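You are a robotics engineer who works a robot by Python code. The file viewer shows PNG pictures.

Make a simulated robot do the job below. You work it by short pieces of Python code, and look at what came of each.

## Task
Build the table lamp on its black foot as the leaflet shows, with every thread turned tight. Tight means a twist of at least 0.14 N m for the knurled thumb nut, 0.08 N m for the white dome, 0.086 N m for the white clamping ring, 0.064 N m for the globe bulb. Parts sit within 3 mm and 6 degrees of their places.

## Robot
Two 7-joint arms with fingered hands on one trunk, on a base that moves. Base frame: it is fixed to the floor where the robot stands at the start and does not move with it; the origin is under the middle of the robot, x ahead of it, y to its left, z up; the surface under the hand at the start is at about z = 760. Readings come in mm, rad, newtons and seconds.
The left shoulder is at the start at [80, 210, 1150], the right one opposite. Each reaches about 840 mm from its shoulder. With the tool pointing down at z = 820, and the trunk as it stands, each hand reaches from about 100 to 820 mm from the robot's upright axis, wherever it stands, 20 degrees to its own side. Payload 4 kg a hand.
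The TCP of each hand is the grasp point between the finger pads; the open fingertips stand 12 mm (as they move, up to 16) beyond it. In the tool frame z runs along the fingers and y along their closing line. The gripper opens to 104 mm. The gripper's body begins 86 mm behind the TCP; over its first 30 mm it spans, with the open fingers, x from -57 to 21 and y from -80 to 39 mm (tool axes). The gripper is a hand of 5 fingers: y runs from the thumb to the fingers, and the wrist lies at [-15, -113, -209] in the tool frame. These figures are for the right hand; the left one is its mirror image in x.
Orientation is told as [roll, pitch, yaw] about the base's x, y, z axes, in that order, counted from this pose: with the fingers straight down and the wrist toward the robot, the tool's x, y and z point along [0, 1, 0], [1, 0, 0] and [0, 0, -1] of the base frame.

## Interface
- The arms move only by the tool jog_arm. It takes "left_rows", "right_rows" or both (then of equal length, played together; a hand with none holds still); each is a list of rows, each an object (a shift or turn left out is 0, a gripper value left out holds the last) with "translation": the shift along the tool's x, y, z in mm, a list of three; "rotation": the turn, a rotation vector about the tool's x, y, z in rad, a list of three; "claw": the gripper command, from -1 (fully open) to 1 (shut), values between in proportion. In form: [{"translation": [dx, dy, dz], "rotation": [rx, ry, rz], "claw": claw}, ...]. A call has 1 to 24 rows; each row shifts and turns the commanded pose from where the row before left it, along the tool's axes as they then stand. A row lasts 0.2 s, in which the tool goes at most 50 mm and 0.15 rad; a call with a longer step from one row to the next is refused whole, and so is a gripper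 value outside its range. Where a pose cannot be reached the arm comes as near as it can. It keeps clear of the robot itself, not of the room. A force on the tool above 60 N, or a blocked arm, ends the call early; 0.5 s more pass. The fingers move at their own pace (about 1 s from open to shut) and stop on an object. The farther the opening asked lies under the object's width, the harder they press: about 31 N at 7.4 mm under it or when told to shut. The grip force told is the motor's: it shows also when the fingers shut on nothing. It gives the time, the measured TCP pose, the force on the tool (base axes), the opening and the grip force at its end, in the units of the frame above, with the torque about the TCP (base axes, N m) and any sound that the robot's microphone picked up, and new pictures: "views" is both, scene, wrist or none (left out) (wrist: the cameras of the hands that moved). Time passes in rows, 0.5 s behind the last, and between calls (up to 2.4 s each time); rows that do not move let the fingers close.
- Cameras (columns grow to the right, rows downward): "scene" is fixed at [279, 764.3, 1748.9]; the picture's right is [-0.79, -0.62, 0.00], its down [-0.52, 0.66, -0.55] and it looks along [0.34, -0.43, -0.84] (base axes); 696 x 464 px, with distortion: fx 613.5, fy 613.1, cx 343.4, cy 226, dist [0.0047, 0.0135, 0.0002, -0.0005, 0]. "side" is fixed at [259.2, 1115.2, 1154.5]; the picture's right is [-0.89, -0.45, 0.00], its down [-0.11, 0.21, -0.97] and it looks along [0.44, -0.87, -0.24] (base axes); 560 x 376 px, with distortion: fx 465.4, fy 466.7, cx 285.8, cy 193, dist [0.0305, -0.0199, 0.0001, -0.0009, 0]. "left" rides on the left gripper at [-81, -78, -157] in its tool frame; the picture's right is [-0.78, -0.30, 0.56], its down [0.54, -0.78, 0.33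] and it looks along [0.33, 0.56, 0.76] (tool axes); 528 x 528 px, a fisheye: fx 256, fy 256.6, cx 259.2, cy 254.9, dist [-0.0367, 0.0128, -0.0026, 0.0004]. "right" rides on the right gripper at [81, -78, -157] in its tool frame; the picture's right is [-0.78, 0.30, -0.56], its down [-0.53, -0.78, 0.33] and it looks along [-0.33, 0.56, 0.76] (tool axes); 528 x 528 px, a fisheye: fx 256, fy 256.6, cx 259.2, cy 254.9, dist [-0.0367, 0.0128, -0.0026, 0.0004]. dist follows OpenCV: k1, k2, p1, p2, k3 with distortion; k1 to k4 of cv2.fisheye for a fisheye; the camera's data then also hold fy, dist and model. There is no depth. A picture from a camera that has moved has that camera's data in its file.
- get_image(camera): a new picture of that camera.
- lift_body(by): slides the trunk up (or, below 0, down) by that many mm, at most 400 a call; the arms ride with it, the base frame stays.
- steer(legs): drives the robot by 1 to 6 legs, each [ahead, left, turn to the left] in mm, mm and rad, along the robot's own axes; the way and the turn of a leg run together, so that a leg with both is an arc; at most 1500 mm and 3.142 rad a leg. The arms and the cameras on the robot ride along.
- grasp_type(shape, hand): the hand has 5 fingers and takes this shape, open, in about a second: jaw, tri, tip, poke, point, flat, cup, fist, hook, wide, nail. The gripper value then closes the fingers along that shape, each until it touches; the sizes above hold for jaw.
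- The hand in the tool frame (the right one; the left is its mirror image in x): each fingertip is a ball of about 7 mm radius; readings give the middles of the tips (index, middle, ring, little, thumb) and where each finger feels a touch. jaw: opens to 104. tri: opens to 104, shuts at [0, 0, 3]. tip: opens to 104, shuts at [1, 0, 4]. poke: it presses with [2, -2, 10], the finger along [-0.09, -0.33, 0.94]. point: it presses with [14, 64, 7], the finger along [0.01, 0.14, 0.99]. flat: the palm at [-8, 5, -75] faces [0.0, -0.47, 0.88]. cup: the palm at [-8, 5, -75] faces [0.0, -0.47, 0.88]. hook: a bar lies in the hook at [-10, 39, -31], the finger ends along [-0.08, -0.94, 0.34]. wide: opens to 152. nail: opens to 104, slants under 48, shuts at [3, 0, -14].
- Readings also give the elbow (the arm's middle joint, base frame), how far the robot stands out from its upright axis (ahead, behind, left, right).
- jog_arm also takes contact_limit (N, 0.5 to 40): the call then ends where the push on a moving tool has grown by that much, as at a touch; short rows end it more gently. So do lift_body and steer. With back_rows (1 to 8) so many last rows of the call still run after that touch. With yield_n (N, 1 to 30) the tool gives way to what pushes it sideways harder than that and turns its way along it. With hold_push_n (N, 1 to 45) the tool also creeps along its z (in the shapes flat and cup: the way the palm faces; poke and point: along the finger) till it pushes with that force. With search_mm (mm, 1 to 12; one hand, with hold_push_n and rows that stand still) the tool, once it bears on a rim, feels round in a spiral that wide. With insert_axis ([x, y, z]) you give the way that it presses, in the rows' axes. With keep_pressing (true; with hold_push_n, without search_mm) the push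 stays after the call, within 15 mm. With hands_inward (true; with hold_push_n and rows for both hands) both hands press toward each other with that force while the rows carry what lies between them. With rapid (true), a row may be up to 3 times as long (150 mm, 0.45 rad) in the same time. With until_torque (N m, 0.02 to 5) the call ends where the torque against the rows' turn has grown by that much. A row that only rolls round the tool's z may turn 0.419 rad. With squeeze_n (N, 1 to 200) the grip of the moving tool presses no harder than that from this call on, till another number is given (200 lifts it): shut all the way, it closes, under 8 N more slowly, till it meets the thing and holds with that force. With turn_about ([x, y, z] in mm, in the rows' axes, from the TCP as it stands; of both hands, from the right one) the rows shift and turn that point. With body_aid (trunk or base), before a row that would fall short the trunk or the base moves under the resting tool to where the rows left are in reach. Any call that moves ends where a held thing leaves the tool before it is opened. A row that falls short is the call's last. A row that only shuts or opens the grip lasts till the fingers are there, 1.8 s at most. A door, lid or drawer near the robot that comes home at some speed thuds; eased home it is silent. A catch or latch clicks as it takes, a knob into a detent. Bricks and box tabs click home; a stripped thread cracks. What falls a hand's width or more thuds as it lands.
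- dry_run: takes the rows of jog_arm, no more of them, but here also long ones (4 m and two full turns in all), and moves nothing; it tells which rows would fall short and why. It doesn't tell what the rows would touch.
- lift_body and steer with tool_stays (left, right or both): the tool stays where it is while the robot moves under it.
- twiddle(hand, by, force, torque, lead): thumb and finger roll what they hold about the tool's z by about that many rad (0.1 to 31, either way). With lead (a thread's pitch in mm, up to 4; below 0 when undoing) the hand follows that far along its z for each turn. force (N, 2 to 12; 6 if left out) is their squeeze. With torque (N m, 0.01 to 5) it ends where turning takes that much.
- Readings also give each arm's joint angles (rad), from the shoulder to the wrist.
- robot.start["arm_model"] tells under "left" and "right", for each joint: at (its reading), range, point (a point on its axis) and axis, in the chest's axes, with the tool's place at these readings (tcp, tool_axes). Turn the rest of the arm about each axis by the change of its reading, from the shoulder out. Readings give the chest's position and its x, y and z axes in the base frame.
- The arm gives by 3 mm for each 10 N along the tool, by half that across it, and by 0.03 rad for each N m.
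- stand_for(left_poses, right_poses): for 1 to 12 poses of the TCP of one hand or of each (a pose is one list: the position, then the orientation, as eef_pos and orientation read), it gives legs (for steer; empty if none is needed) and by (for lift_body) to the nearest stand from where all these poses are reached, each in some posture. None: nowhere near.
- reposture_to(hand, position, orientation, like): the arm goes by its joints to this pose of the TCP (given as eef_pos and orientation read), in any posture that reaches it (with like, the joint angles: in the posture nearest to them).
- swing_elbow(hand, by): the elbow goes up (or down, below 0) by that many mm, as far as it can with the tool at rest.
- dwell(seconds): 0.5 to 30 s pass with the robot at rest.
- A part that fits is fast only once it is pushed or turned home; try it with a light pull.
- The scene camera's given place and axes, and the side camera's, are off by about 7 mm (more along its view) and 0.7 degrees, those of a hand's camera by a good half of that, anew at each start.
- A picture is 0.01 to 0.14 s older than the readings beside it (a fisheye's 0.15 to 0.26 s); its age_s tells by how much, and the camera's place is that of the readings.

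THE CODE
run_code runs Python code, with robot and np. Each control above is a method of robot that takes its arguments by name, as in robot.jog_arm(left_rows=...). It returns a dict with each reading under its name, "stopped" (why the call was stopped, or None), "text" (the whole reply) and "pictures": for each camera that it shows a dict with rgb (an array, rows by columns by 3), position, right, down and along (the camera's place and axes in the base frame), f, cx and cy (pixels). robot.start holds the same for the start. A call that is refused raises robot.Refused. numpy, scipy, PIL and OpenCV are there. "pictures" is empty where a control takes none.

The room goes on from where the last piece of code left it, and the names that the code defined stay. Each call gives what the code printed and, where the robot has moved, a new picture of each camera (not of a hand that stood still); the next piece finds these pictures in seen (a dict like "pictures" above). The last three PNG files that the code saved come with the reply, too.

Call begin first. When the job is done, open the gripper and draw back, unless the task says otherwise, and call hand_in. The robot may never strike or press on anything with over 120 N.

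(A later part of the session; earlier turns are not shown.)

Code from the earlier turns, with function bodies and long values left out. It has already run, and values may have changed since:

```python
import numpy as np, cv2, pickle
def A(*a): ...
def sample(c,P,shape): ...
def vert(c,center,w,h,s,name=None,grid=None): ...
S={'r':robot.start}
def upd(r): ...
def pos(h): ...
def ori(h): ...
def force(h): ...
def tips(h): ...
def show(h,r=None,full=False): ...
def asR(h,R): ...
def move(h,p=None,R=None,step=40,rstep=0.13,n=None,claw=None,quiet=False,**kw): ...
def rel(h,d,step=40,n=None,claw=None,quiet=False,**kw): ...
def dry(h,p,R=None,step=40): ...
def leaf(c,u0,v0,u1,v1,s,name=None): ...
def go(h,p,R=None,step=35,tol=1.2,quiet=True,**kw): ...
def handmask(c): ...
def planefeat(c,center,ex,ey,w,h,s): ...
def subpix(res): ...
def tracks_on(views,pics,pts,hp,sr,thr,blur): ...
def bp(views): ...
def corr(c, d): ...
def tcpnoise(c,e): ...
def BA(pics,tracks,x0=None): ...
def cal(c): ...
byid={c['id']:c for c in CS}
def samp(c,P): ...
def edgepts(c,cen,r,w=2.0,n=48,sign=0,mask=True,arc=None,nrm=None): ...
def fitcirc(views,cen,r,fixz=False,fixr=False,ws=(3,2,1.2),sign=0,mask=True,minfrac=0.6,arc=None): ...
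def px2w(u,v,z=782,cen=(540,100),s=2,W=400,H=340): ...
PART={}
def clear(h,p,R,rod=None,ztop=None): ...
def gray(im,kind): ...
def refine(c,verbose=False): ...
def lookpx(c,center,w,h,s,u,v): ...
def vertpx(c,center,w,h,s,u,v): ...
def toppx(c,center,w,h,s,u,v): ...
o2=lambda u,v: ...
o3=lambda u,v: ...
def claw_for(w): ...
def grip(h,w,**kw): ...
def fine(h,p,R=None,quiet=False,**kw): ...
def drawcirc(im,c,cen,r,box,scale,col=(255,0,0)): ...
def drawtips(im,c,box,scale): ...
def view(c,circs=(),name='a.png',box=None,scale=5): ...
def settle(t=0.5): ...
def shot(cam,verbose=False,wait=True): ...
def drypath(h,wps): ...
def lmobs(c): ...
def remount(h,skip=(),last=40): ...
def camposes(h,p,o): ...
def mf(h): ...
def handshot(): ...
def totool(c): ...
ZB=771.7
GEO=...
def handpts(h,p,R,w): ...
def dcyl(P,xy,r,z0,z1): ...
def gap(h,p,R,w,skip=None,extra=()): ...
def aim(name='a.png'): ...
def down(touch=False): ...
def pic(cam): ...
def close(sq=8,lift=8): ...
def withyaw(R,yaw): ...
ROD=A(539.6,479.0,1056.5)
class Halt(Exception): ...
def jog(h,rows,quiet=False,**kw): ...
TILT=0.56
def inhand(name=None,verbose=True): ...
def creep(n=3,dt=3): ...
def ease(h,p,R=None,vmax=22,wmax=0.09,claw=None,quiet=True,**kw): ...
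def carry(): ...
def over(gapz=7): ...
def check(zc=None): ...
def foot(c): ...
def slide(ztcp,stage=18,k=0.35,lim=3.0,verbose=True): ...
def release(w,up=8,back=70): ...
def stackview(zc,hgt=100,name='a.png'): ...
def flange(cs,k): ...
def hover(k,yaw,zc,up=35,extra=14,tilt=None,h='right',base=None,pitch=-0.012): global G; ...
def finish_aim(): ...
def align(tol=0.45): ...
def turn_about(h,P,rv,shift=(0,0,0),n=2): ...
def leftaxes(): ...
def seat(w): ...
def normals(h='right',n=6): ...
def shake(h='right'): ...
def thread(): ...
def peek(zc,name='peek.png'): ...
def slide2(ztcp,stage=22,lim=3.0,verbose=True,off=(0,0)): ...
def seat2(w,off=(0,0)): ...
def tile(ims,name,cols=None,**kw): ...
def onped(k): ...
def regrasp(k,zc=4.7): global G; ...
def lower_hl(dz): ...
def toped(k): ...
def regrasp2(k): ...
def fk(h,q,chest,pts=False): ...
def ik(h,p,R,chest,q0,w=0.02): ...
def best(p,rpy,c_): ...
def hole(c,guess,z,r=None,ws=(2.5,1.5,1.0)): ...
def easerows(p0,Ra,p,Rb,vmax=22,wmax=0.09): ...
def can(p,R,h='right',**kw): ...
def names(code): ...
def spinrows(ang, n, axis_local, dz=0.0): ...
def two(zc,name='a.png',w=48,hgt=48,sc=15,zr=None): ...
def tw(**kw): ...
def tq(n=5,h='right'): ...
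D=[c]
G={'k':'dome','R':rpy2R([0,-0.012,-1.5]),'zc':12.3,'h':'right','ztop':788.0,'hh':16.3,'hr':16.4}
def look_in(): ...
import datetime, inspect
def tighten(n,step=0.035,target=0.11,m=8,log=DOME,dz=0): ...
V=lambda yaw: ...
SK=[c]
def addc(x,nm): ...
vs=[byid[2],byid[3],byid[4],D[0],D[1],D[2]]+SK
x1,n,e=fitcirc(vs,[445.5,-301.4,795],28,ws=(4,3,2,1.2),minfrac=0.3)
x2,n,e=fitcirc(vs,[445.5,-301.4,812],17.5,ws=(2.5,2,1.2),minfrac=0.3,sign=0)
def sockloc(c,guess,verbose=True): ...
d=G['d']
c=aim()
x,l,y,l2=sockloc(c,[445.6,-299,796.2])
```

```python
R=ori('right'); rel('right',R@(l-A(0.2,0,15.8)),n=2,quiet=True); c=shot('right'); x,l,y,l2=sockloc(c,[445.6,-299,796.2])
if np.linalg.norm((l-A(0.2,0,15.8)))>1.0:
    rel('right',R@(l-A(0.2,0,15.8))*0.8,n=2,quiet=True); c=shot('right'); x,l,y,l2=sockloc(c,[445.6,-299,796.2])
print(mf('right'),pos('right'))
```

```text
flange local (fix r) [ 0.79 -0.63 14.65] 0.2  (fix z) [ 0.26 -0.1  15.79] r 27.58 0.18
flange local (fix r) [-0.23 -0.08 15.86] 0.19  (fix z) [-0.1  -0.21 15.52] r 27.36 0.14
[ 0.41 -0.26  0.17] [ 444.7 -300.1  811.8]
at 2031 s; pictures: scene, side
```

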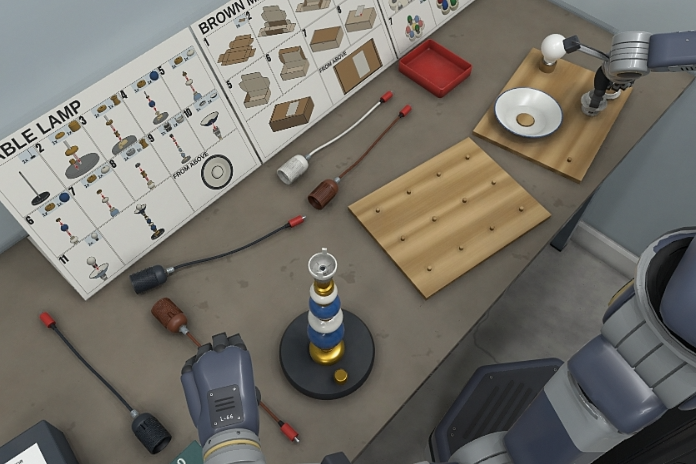

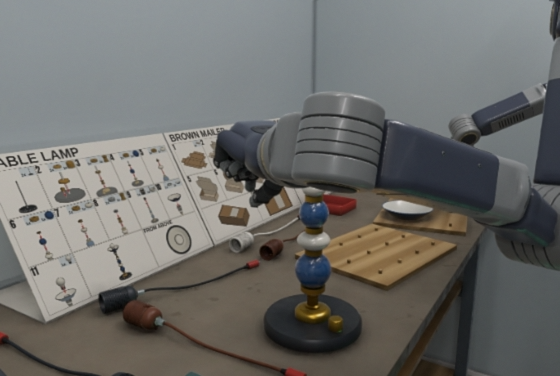

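```python
r=jog('right',[{'claw':1}],squeeze_n=7)
c=shot('right'); x,l,y,l2=sockloc(c,[445.6,-299,796.2]); i1=view(c,[(x[:3],x[3])],None,scale=4)
normals()
rel('right',[0,0,4],step=1.5,quiet=True); print(mf('right'),pos('right'),S['r']['right_opening'],S['r']['right_gripper_force'])
c=shot('right'); x,l,y,l2=sockloc(c,c['tp']+c['tR']@l); i2=view(c,[(x[:3],x[3])],None,scale=4)
tile([i1,i2],'a.png');
```

```text
right t 2032.3 pos [444.7, -300.2, 811.8] rpy [0.002, -0.008, -1.369] F [0.0, 0.4, 0.7] T [0.01, 0.02, 0.03] open 35.2 grip 7.1 stop None
    {'left_mean force': [0.01, -0.07, -0.1], 'right_mean force': [-0.01, -0.09, 0.12], 'right_touch': [[0.7, 17.0, 4.8], None, None, None, [0.1, -19.4, 2.7]], "right joints allow a turn about the tool's z of": [2.094, -6.283]}
flange local (fix r) [-0.08 -0.95 15.96] 0.23  (fix z) [-0.91 -1.31 15.4 ] r 28.16 0.2
touch [[-0.0, 16.9, 4.0], [0.0, -20.0, 3.0]] tips [[-0.5, 22.2, 3.2], [0.9, -26.3, 2.9]] contact minus centre, height [-0.84 -0.08]
[-0.02 -0.12 -0.09] [ 444.6 -300.5  815.8] 35.2 7.4
flange local (fix r) [-0.19 -0.79 16.27] 0.23  (fix z) [-0.04 -0.94 15.96] r 27.34 0.23
at 2038 s; pictures: scene, right, side, a.png
```

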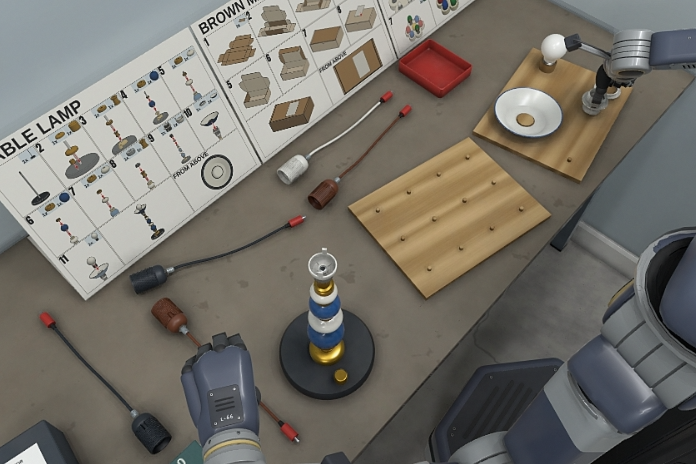

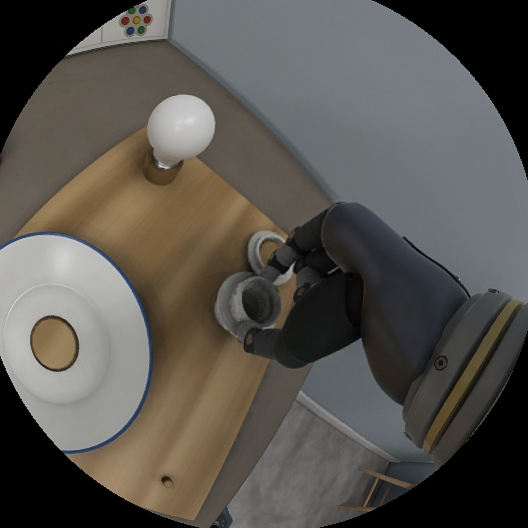

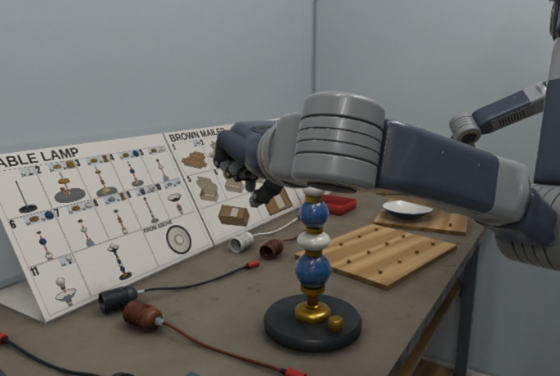

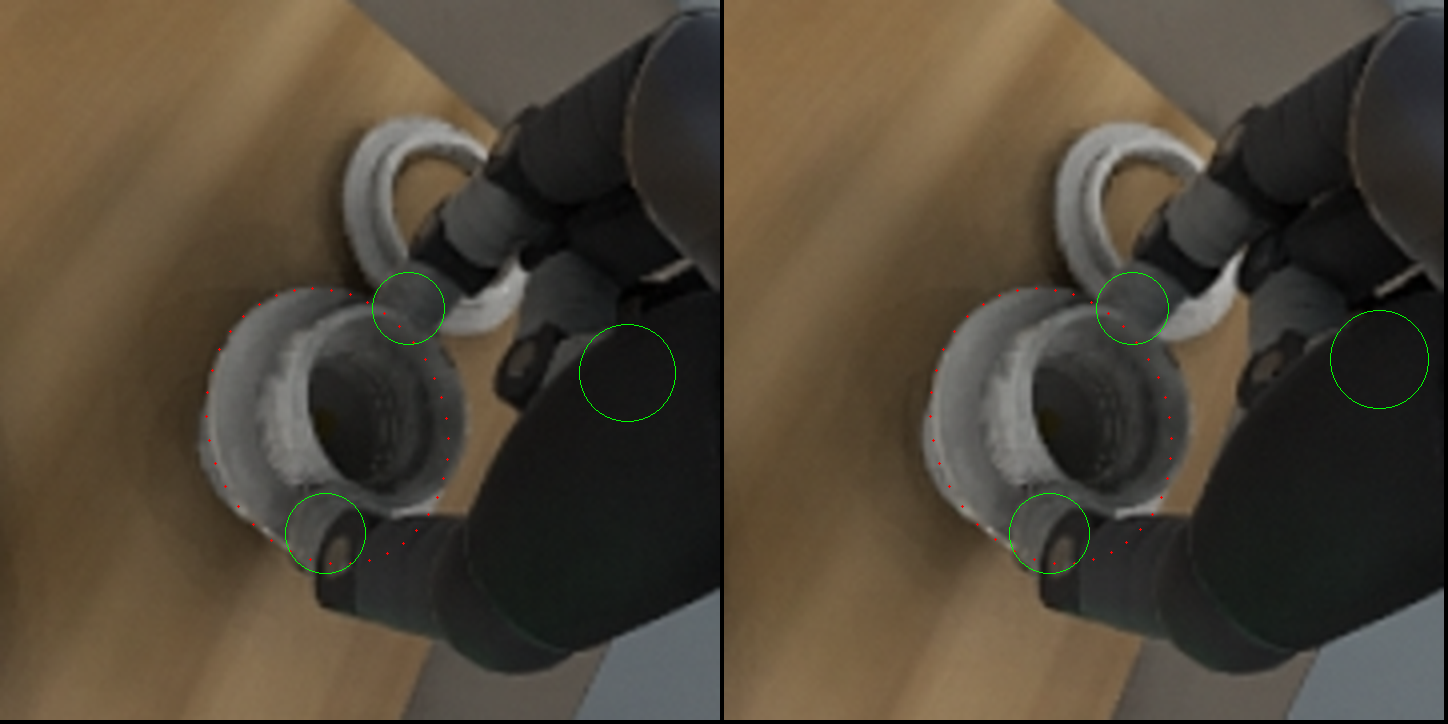

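```python
r=jog('right',[{'claw':1}],squeeze_n=12,quiet=True); rel('right',[0,0,4],step=2,quiet=True); shake(); upd(robot.dwell(seconds=3))
c=shot('right'); x,l,y,l2=sockloc(c,c['tp']+c['tR']@l); i1=view(c,[(x[:3],x[3])],None,scale=4); normals()
upd(robot.dwell(seconds=6))
c=shot('right'); x,l,y,l2=sockloc(c,c['tp']+c['tR']@l); i2=view(c,[(x[:3],x[3])],None,scale=4); print(pos('right'),S['r']['right_opening'],S['r']['right_gripper_force'])
tile([i1,i2],'a.png'); SOCKL=l.copy()
```

```text
flange local (fix r) [ 2.13 -4.49  9.35] 0.27  (fix z) [ 1.36 -0.95 16.28] r 25.9 0.19
touch [[1.0, 17.8, 4.1], [0.0, -20.0, 1.8]] tips [[-0.6, 21.2, 3.0], [0.6, -24.8, 2.0]] contact minus centre, height [-1.12  0.24]
flange local (fix r) [ 1.85 -4.14 10.14] 0.23  (fix z) [ 2.34 -4.36  9.35] r 27.15 0.23
[ 444.1 -300.6  820.9] 34.6 11.9
at 2054 s; pictures: scene, right, side, a.png
```

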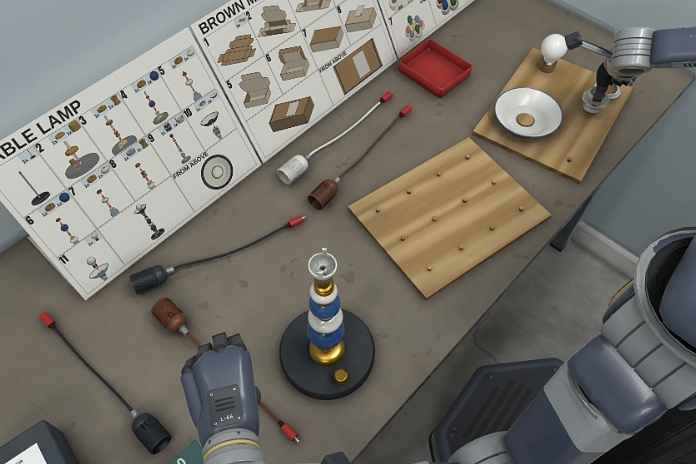

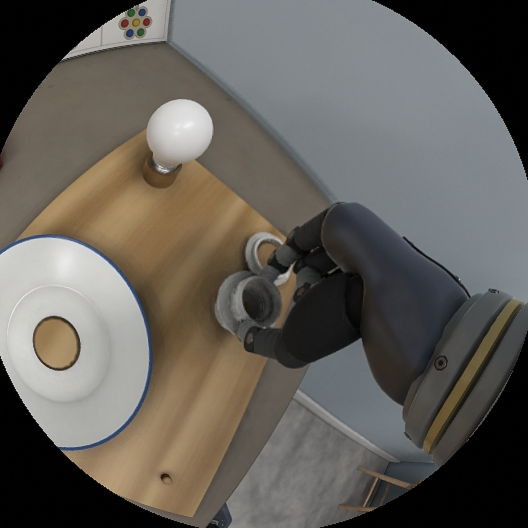

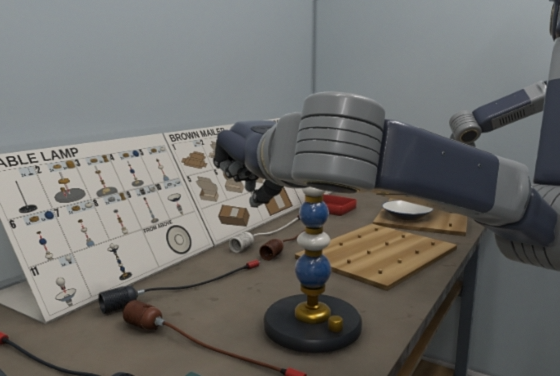

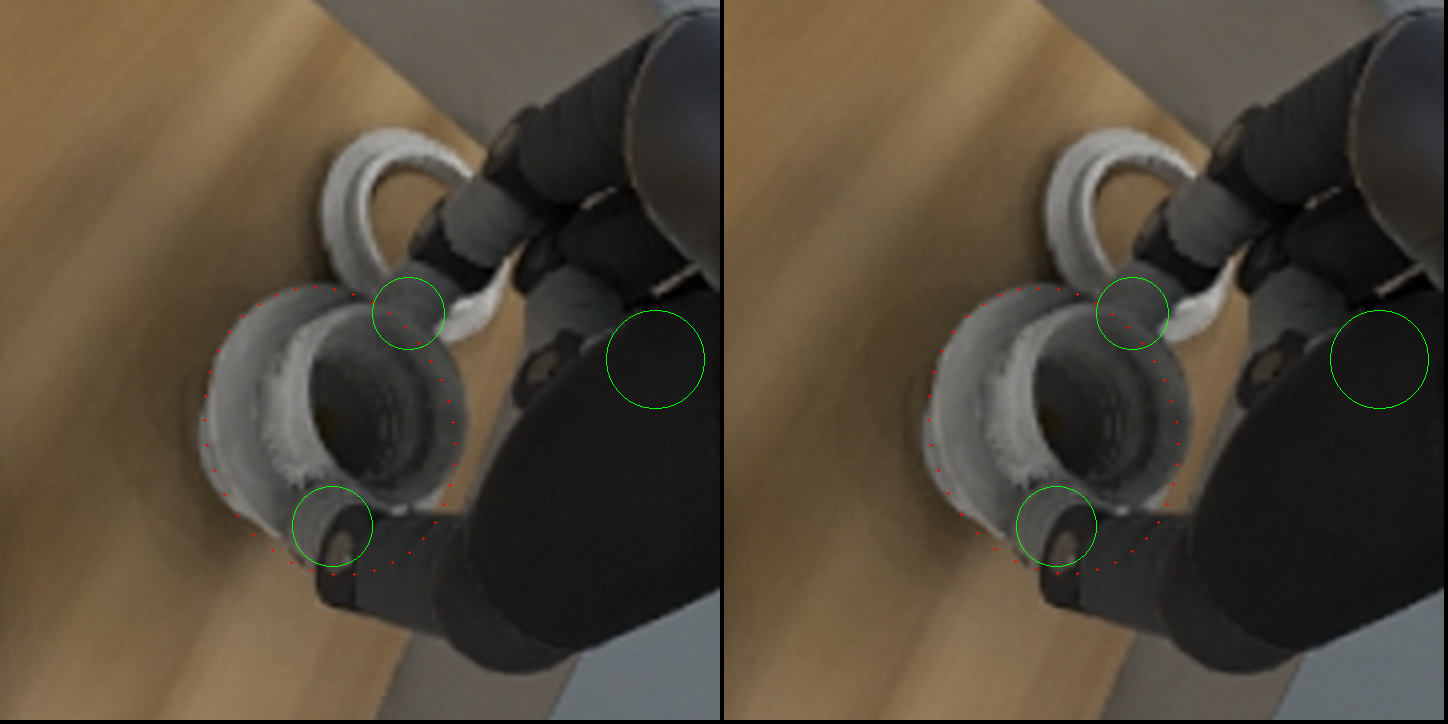

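```python
def chk(): 
    r=S['r']; print(pos('right'),r['right_orientation'],'open',r['right_opening'],r['right_gripper_force'])
rel('right',[0,0,80],step=10,quiet=True); chk()
ease('right',[570,-150,905],V(-0.6),vmax=25,wmax=0.08); chk()
ease('right',[600,110,905],V(0.1),vmax=25,wmax=0.08); chk()
ease('right',[560,330,920],V(0.65),vmax=25,wmax=0.08); chk()
ease('right',[540,370,1150],V(0.75),vmax=22,wmax=0.08); chk()
ease('right',[540.3,478.8,1140],V(0.75),vmax=15,wmax=0.08); chk()
two(1100,'a.png',80,80,10)
```

```text
[ 444.6 -300.4  901.1] [0.004, -0.008, -1.369] open 34.6 12.4
[ 570.5 -149.1  904.8] [0.0, -0.001, -0.601] open 33.3 12.0
[599.4 108.5 904. ] [0.003, -0.007, 0.102] open 33.3 12.1
[561.1 330.6 920.2] [-0.003, -0.005, 0.643] open 33.3 12.1
[ 539.5  369.4 1152. ] [0.004, -0.008, 0.749] open 33.3 12.6
[ 538.9  479.4 1138.2] [-0.005, -0.004, 0.753] open 33.2 11.5
tp [ 539.142  477.768 1136.894] F [-0.04, -0.12, -0.26] 33.2 11.7
at 2074 s; pictures: scene, right, side, a.png
```

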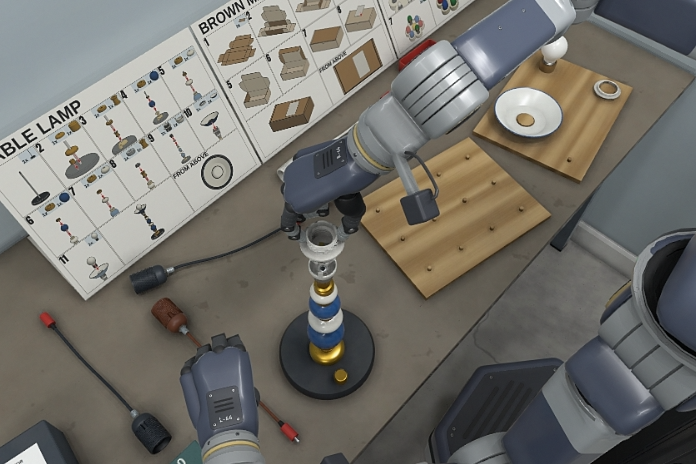

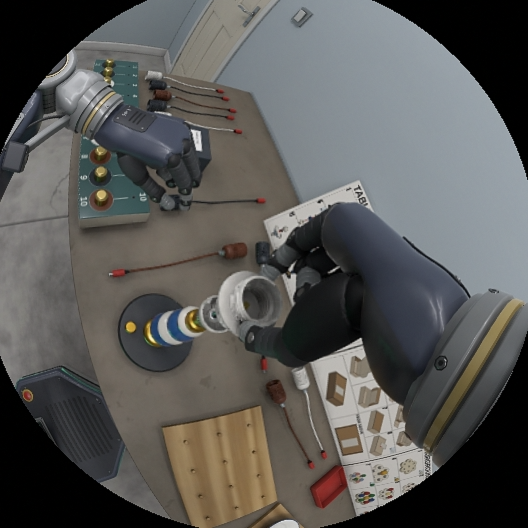

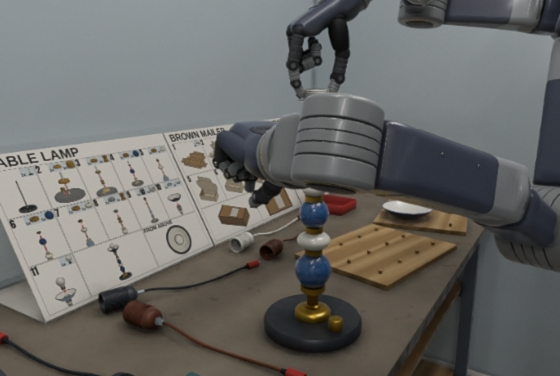

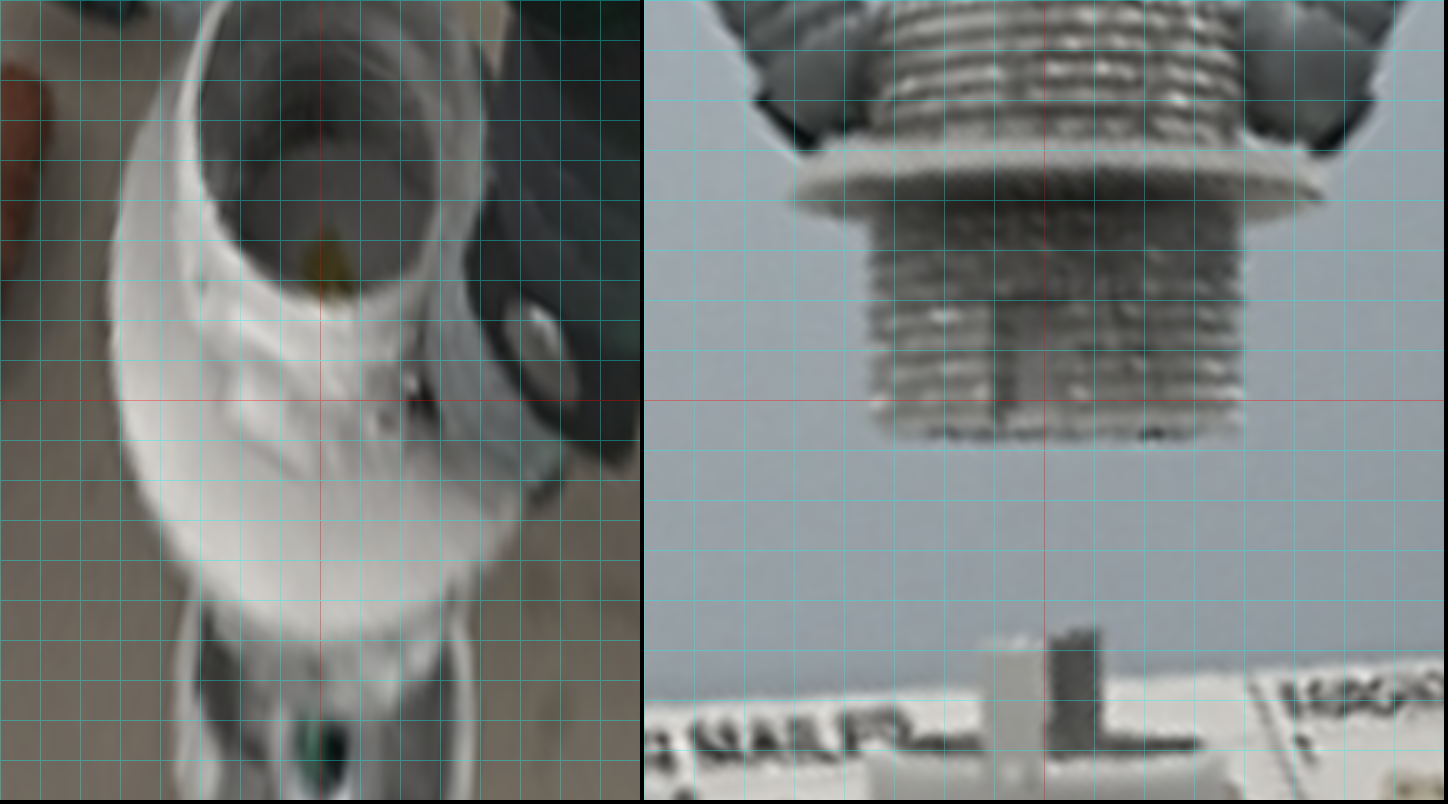

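```python
def avgshot(cam,n=4):
    c=shot(cam); acc=c['rgb'].astype(float)
    for i in range(n-1): acc+=pic(cam)['rgb']
    c=dict(c); c['rgb']=(acc/n).round().astype(np.uint8); return c
La=avgshot('left'); Ra_=shot('right',wait=False)
ease('right',[540.3,478.8,1135],V(-0.55),wmax=0.08); chk()
Lb=avgshot('left'); Rb_=shot('right',wait=False)
tile([vert(La,[ROD[0],ROD[1],1100],70,90,13,grid=5),vert(Lb,[ROD[0],ROD[1],1100],70,90,13,grid=5)],'a.png'); print(Ra_['tp'],Rb_['tp'],La['position'],Lb['position'])
```

```text
[ 542.6  478.6 1134.8] [-0.002, -0.003, -0.548] open 31.2 12.2
[ 539.117  477.766 1136.76 ] [ 540.917  480.012 1134.771] [ 377.179  660.791 1087.393] [ 377.308  660.818 1086.981]
at 2080 s; pictures: scene, right, side, a.png
```

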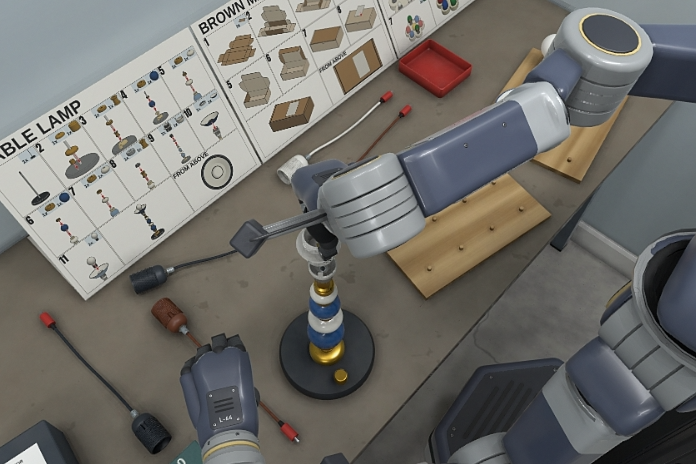

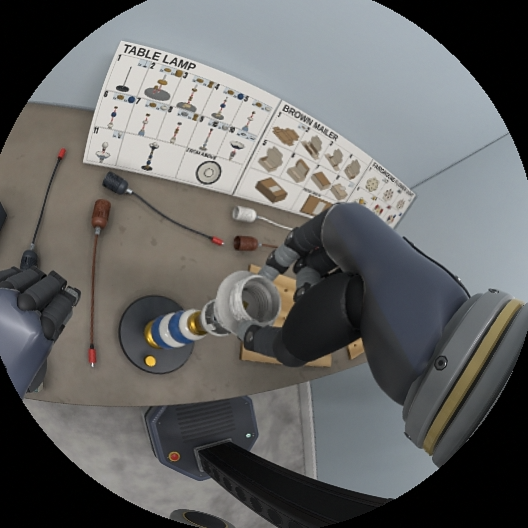

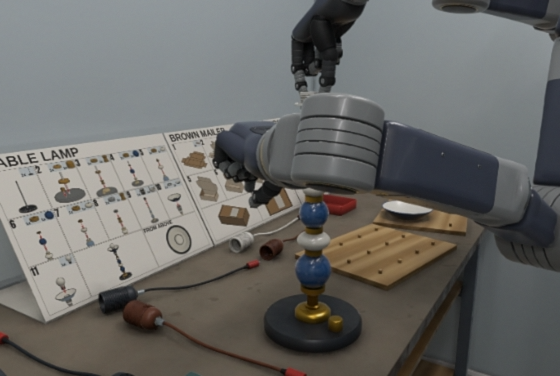

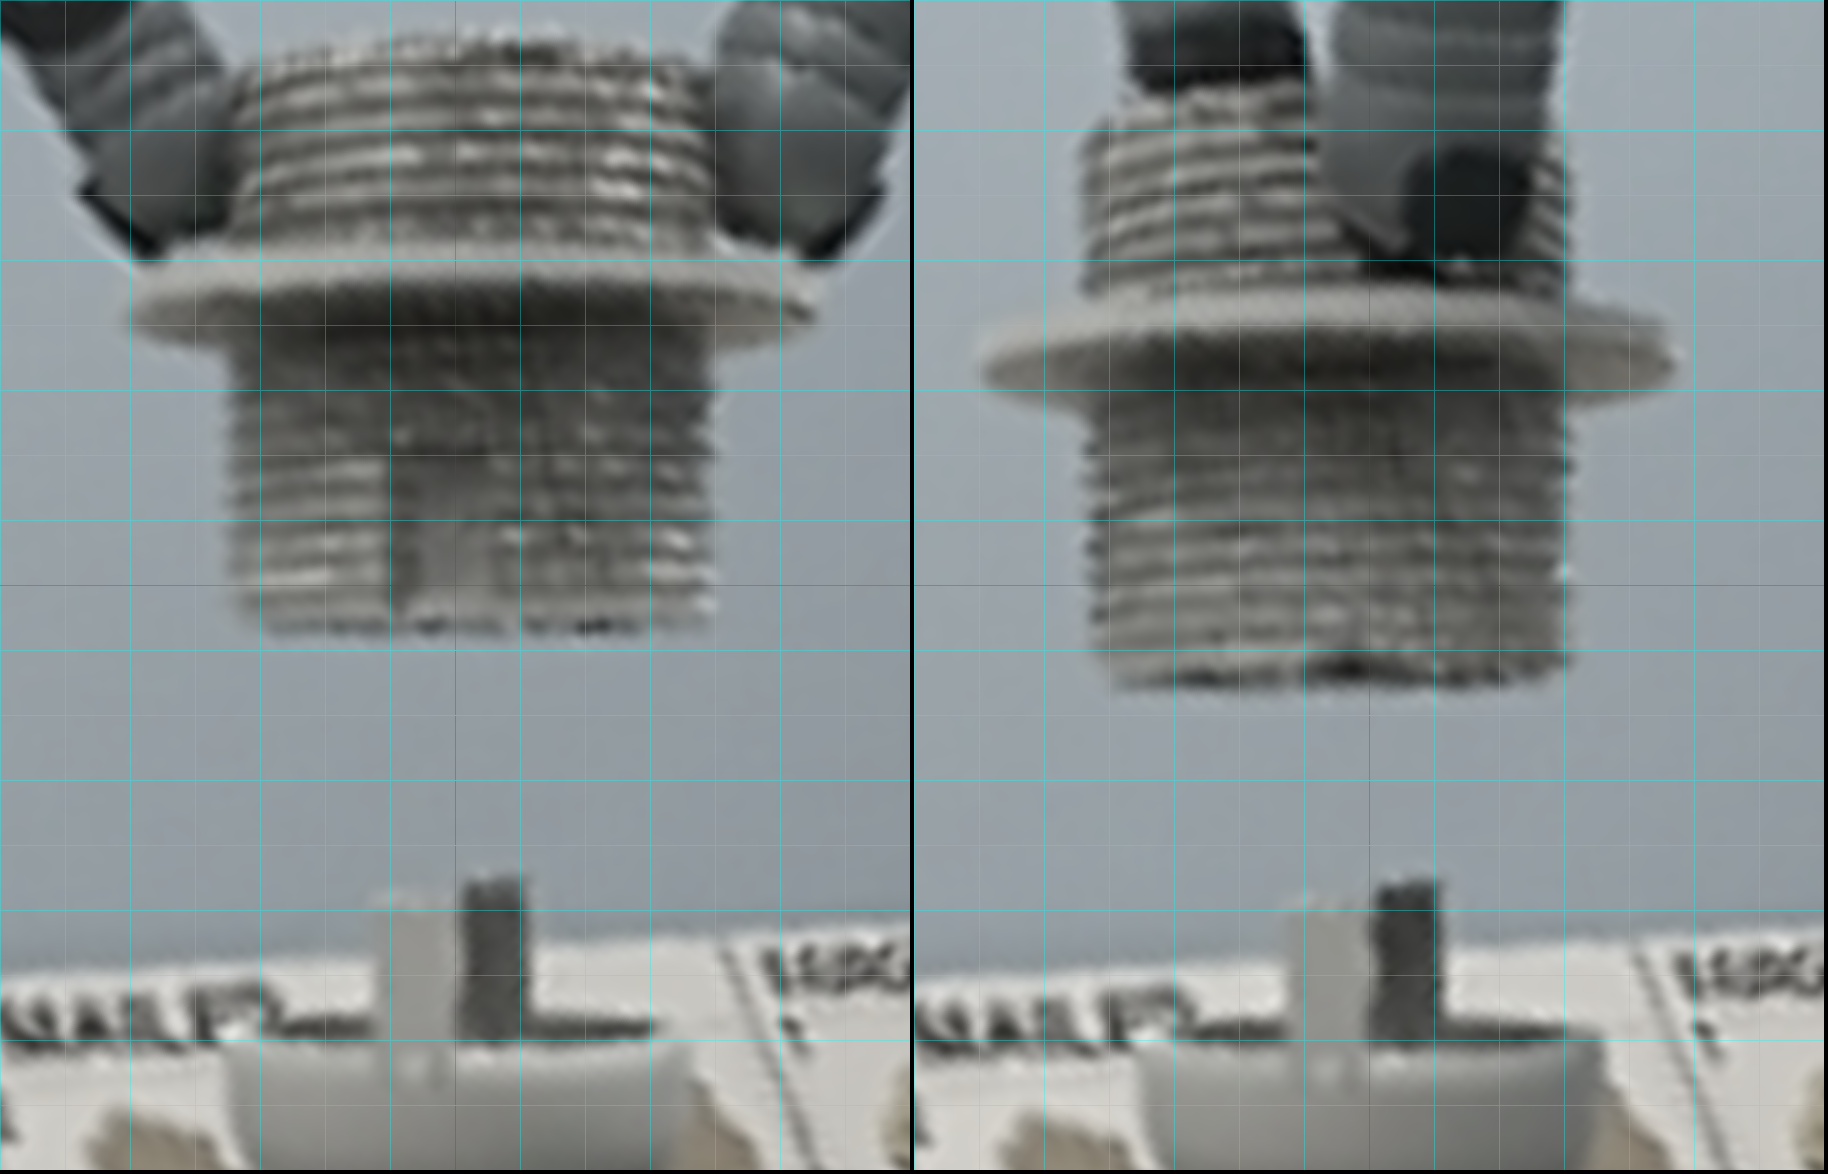

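```python
ease('right',[540.4,478.2,1133],V(0.706),wmax=0.08); chk()
c=shot('right'); print(c['tp'])
rel('right',A(540.4,478.0,1120)-c['tp'],step=3,quiet=True); chk()
def two2(zc,zr,name='a.png',w=60,hgt=60,sc=14):
    c_r=avgshot('right',3); c_l=avgshot('left',3); G['c']=c_r; G['l']=c_l
    tile([vert(c_r,[ROD[0],ROD[1],zr],w,hgt*1.5,sc/1.5*1.0,grid=5),vert(c_l,[ROD[0],ROD[1],zc],w,hgt,sc,grid=5)],name); print('tp',c_r['tp'],'pos',pos('right'),'F',S['r']['right_mean force'],S['r']['right_opening'],S['r']['right_gripper_force'])
two2(1080,1070)
```

```text
[ 540.2  478.1 1132.9] [0.004, -0.004, 0.706] open 30.8 12.4
[ 540.243  477.362 1132.236]
[ 539.8  479.8 1122.4] [0.002, -0.004, 0.706] open 31.1 12.3
tp [ 539.68   478.633 1120.937] pos [ 539.7  479.8 1122.6] F [-0.09, -0.04, -0.74] 31.1 11.9
at 2088 s; pictures: scene, right, side, a.png
```

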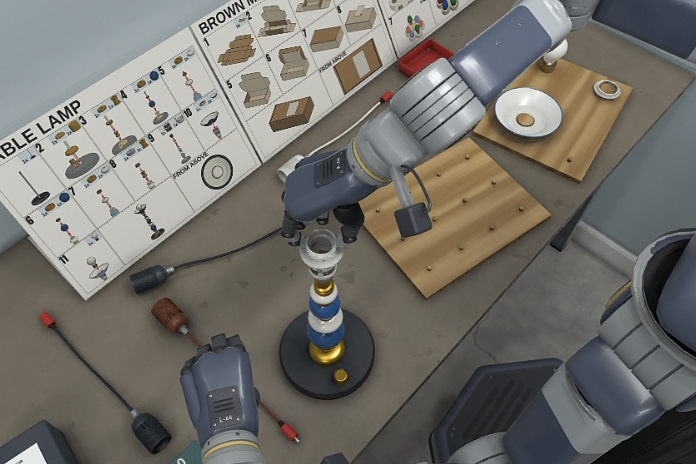

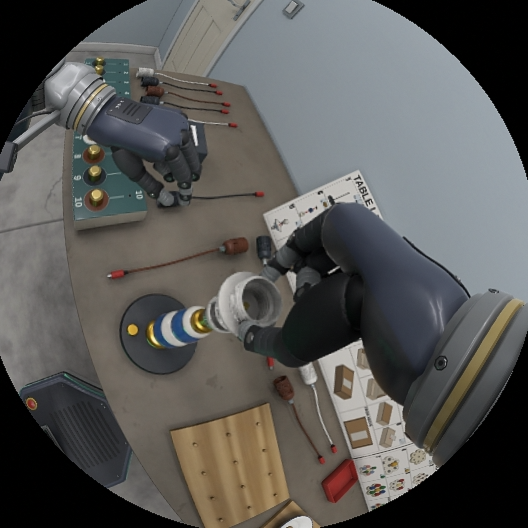

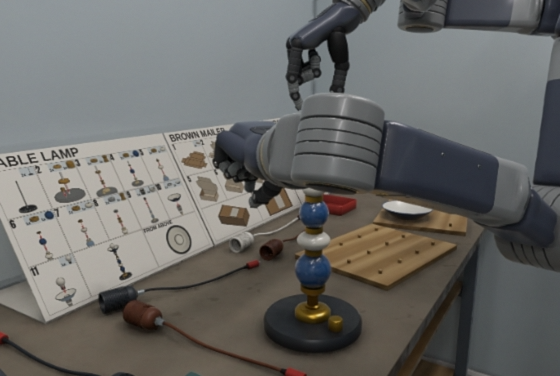

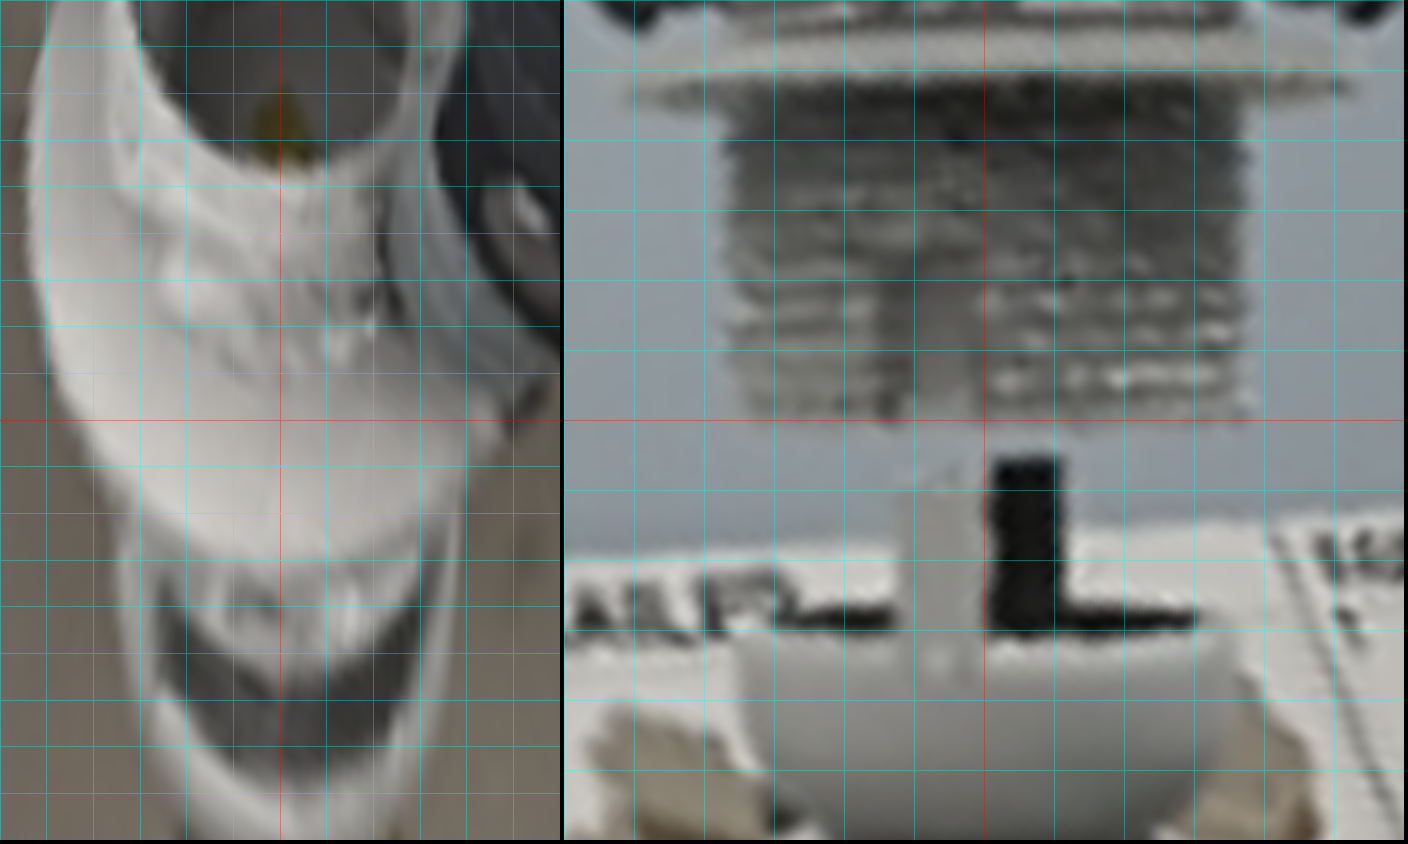

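```python
R=ori('right'); 
jog('right',[{'translation':(R.T@A(0.3,-0.35,-0.7)).tolist(),'rotation':[0,0,-0.007]}]*2,quiet=True); chk()
r=rel('right',[0,0,-6],step=0.7,contact_limit=3); print(mf('right'))
two2(1076,1070)
```

```text
[ 539.8  479.2 1118.7] [-0.002, -0.002, 0.722] open 31.5 12.0
right t 2090.8 pos [541.2, 478.9, 1117.5] rpy [-0.002, -0.002, 0.722] F [0.3, -0.5, -0.1] T [0.0, 0.01, 0.01] open 31.7 grip 12.0 stop stopped in row 7 (right hand): the force on the tool changed by as much as was asked; the commanded pose now lies on the row's line, as far along as the tool got
    {'right_touch': [[-0.4, 17.7, 4.1], None, None, None, [-0.8, -20.1, 3.0]], "right joints allow a turn about the tool's z of": [1.396, -1.571], 'stopped in row 7 (right hand)': "the force on the tool changed by as much as was asked; the commanded pose now lies on the row's line, as far along as the tool got"}
[-0.23  0.43  0.94]
tp [ 540.495  478.08  1116.83 ] pos [ 541.2  479.  1117.5] F [-0.4, -0.42, 1.19] 31.7 11.5
at 2092 s; pictures: scene, right, side, a.png
```

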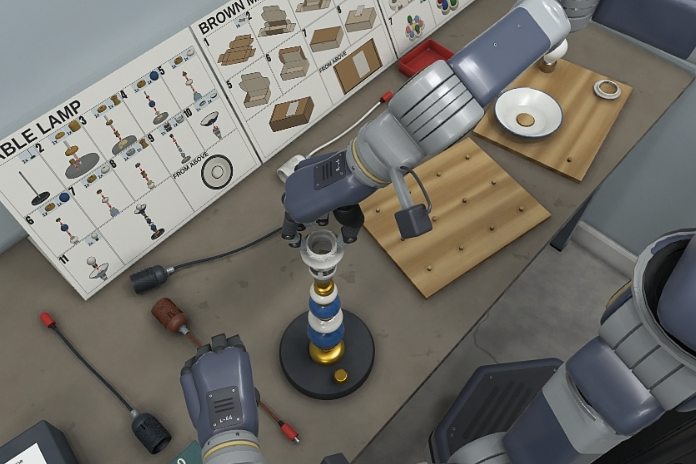

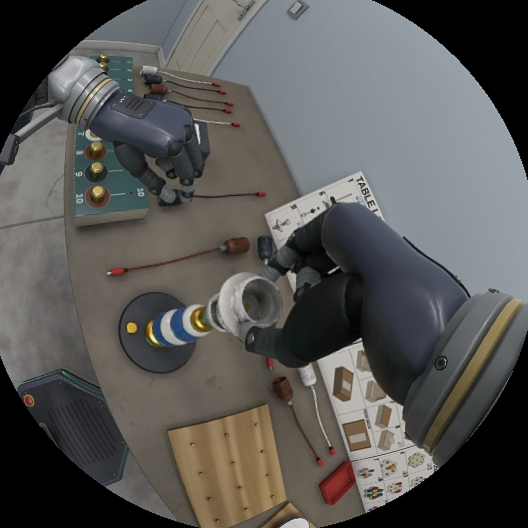

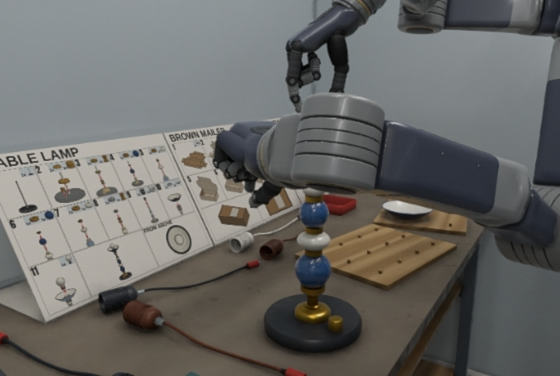

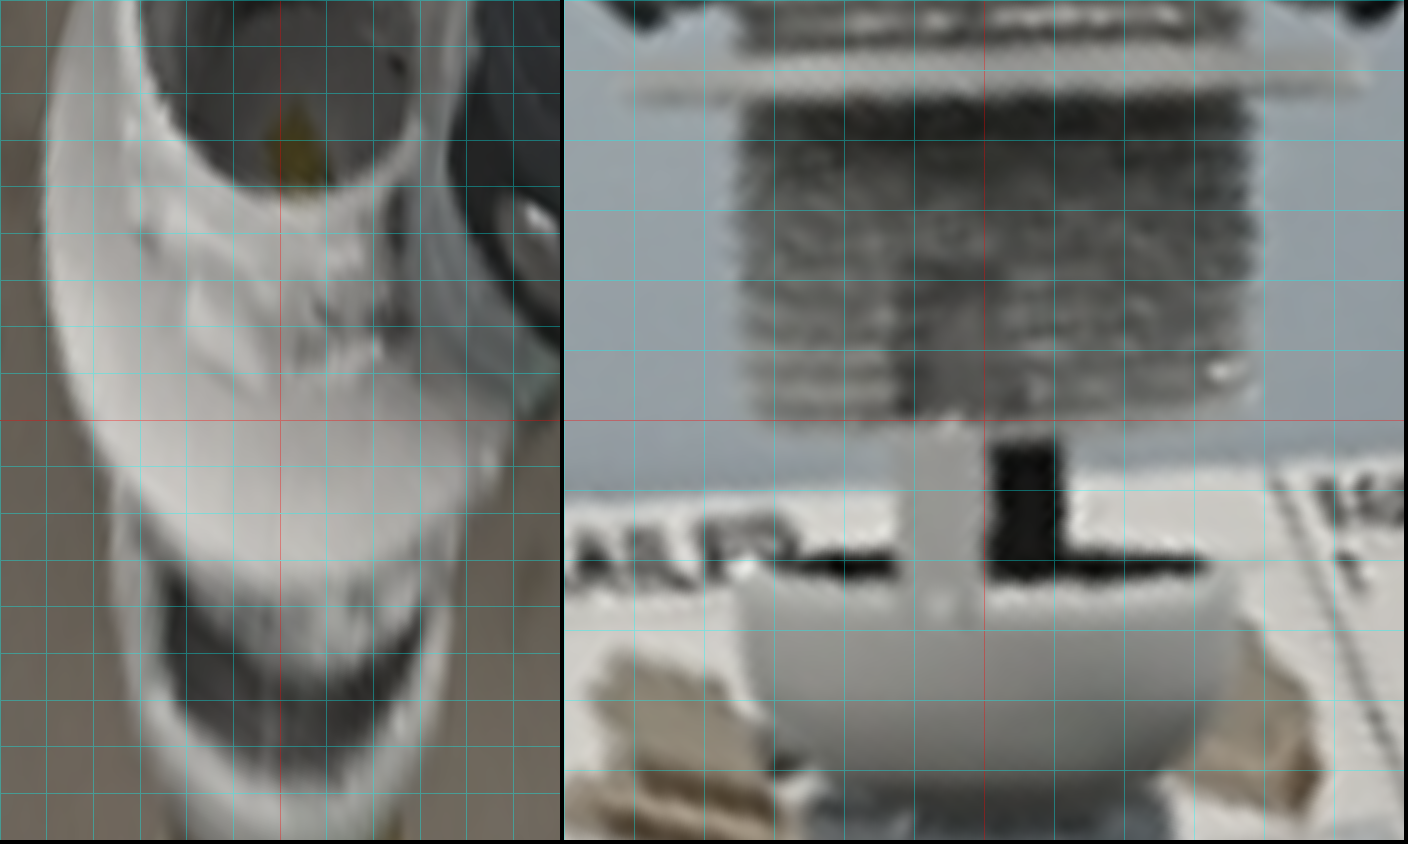

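```python
rel('right',[0,0,9],step=2,quiet=True); chk()
La=avgshot('left'); Ra_=avgshot('right',2)
ease('right',[540.3,478.4,1127],V(-0.6),wmax=0.08); chk()
Lb=avgshot('left'); Rb_=avgshot('right',2)
tile([vert(La,[ROD[0],ROD[1],1095],70,80,13,grid=5),vert(Lb,[ROD[0],ROD[1],1095],70,80,13,grid=5)],'a.png'); print(Ra_['tp'],Rb_['tp'])
```

```text
[ 539.4  478.1 1126.1] [-0.002, -0.002, 0.722] open 31.7 12.5
[ 541.7  480.1 1128.1] [-0.002, -0.004, -0.602] open 31.7 12.3
[ 539.967  477.193 1125.924] [ 540.331  479.281 1128.049]
at 2101 s; pictures: scene, right, side, a.png
```

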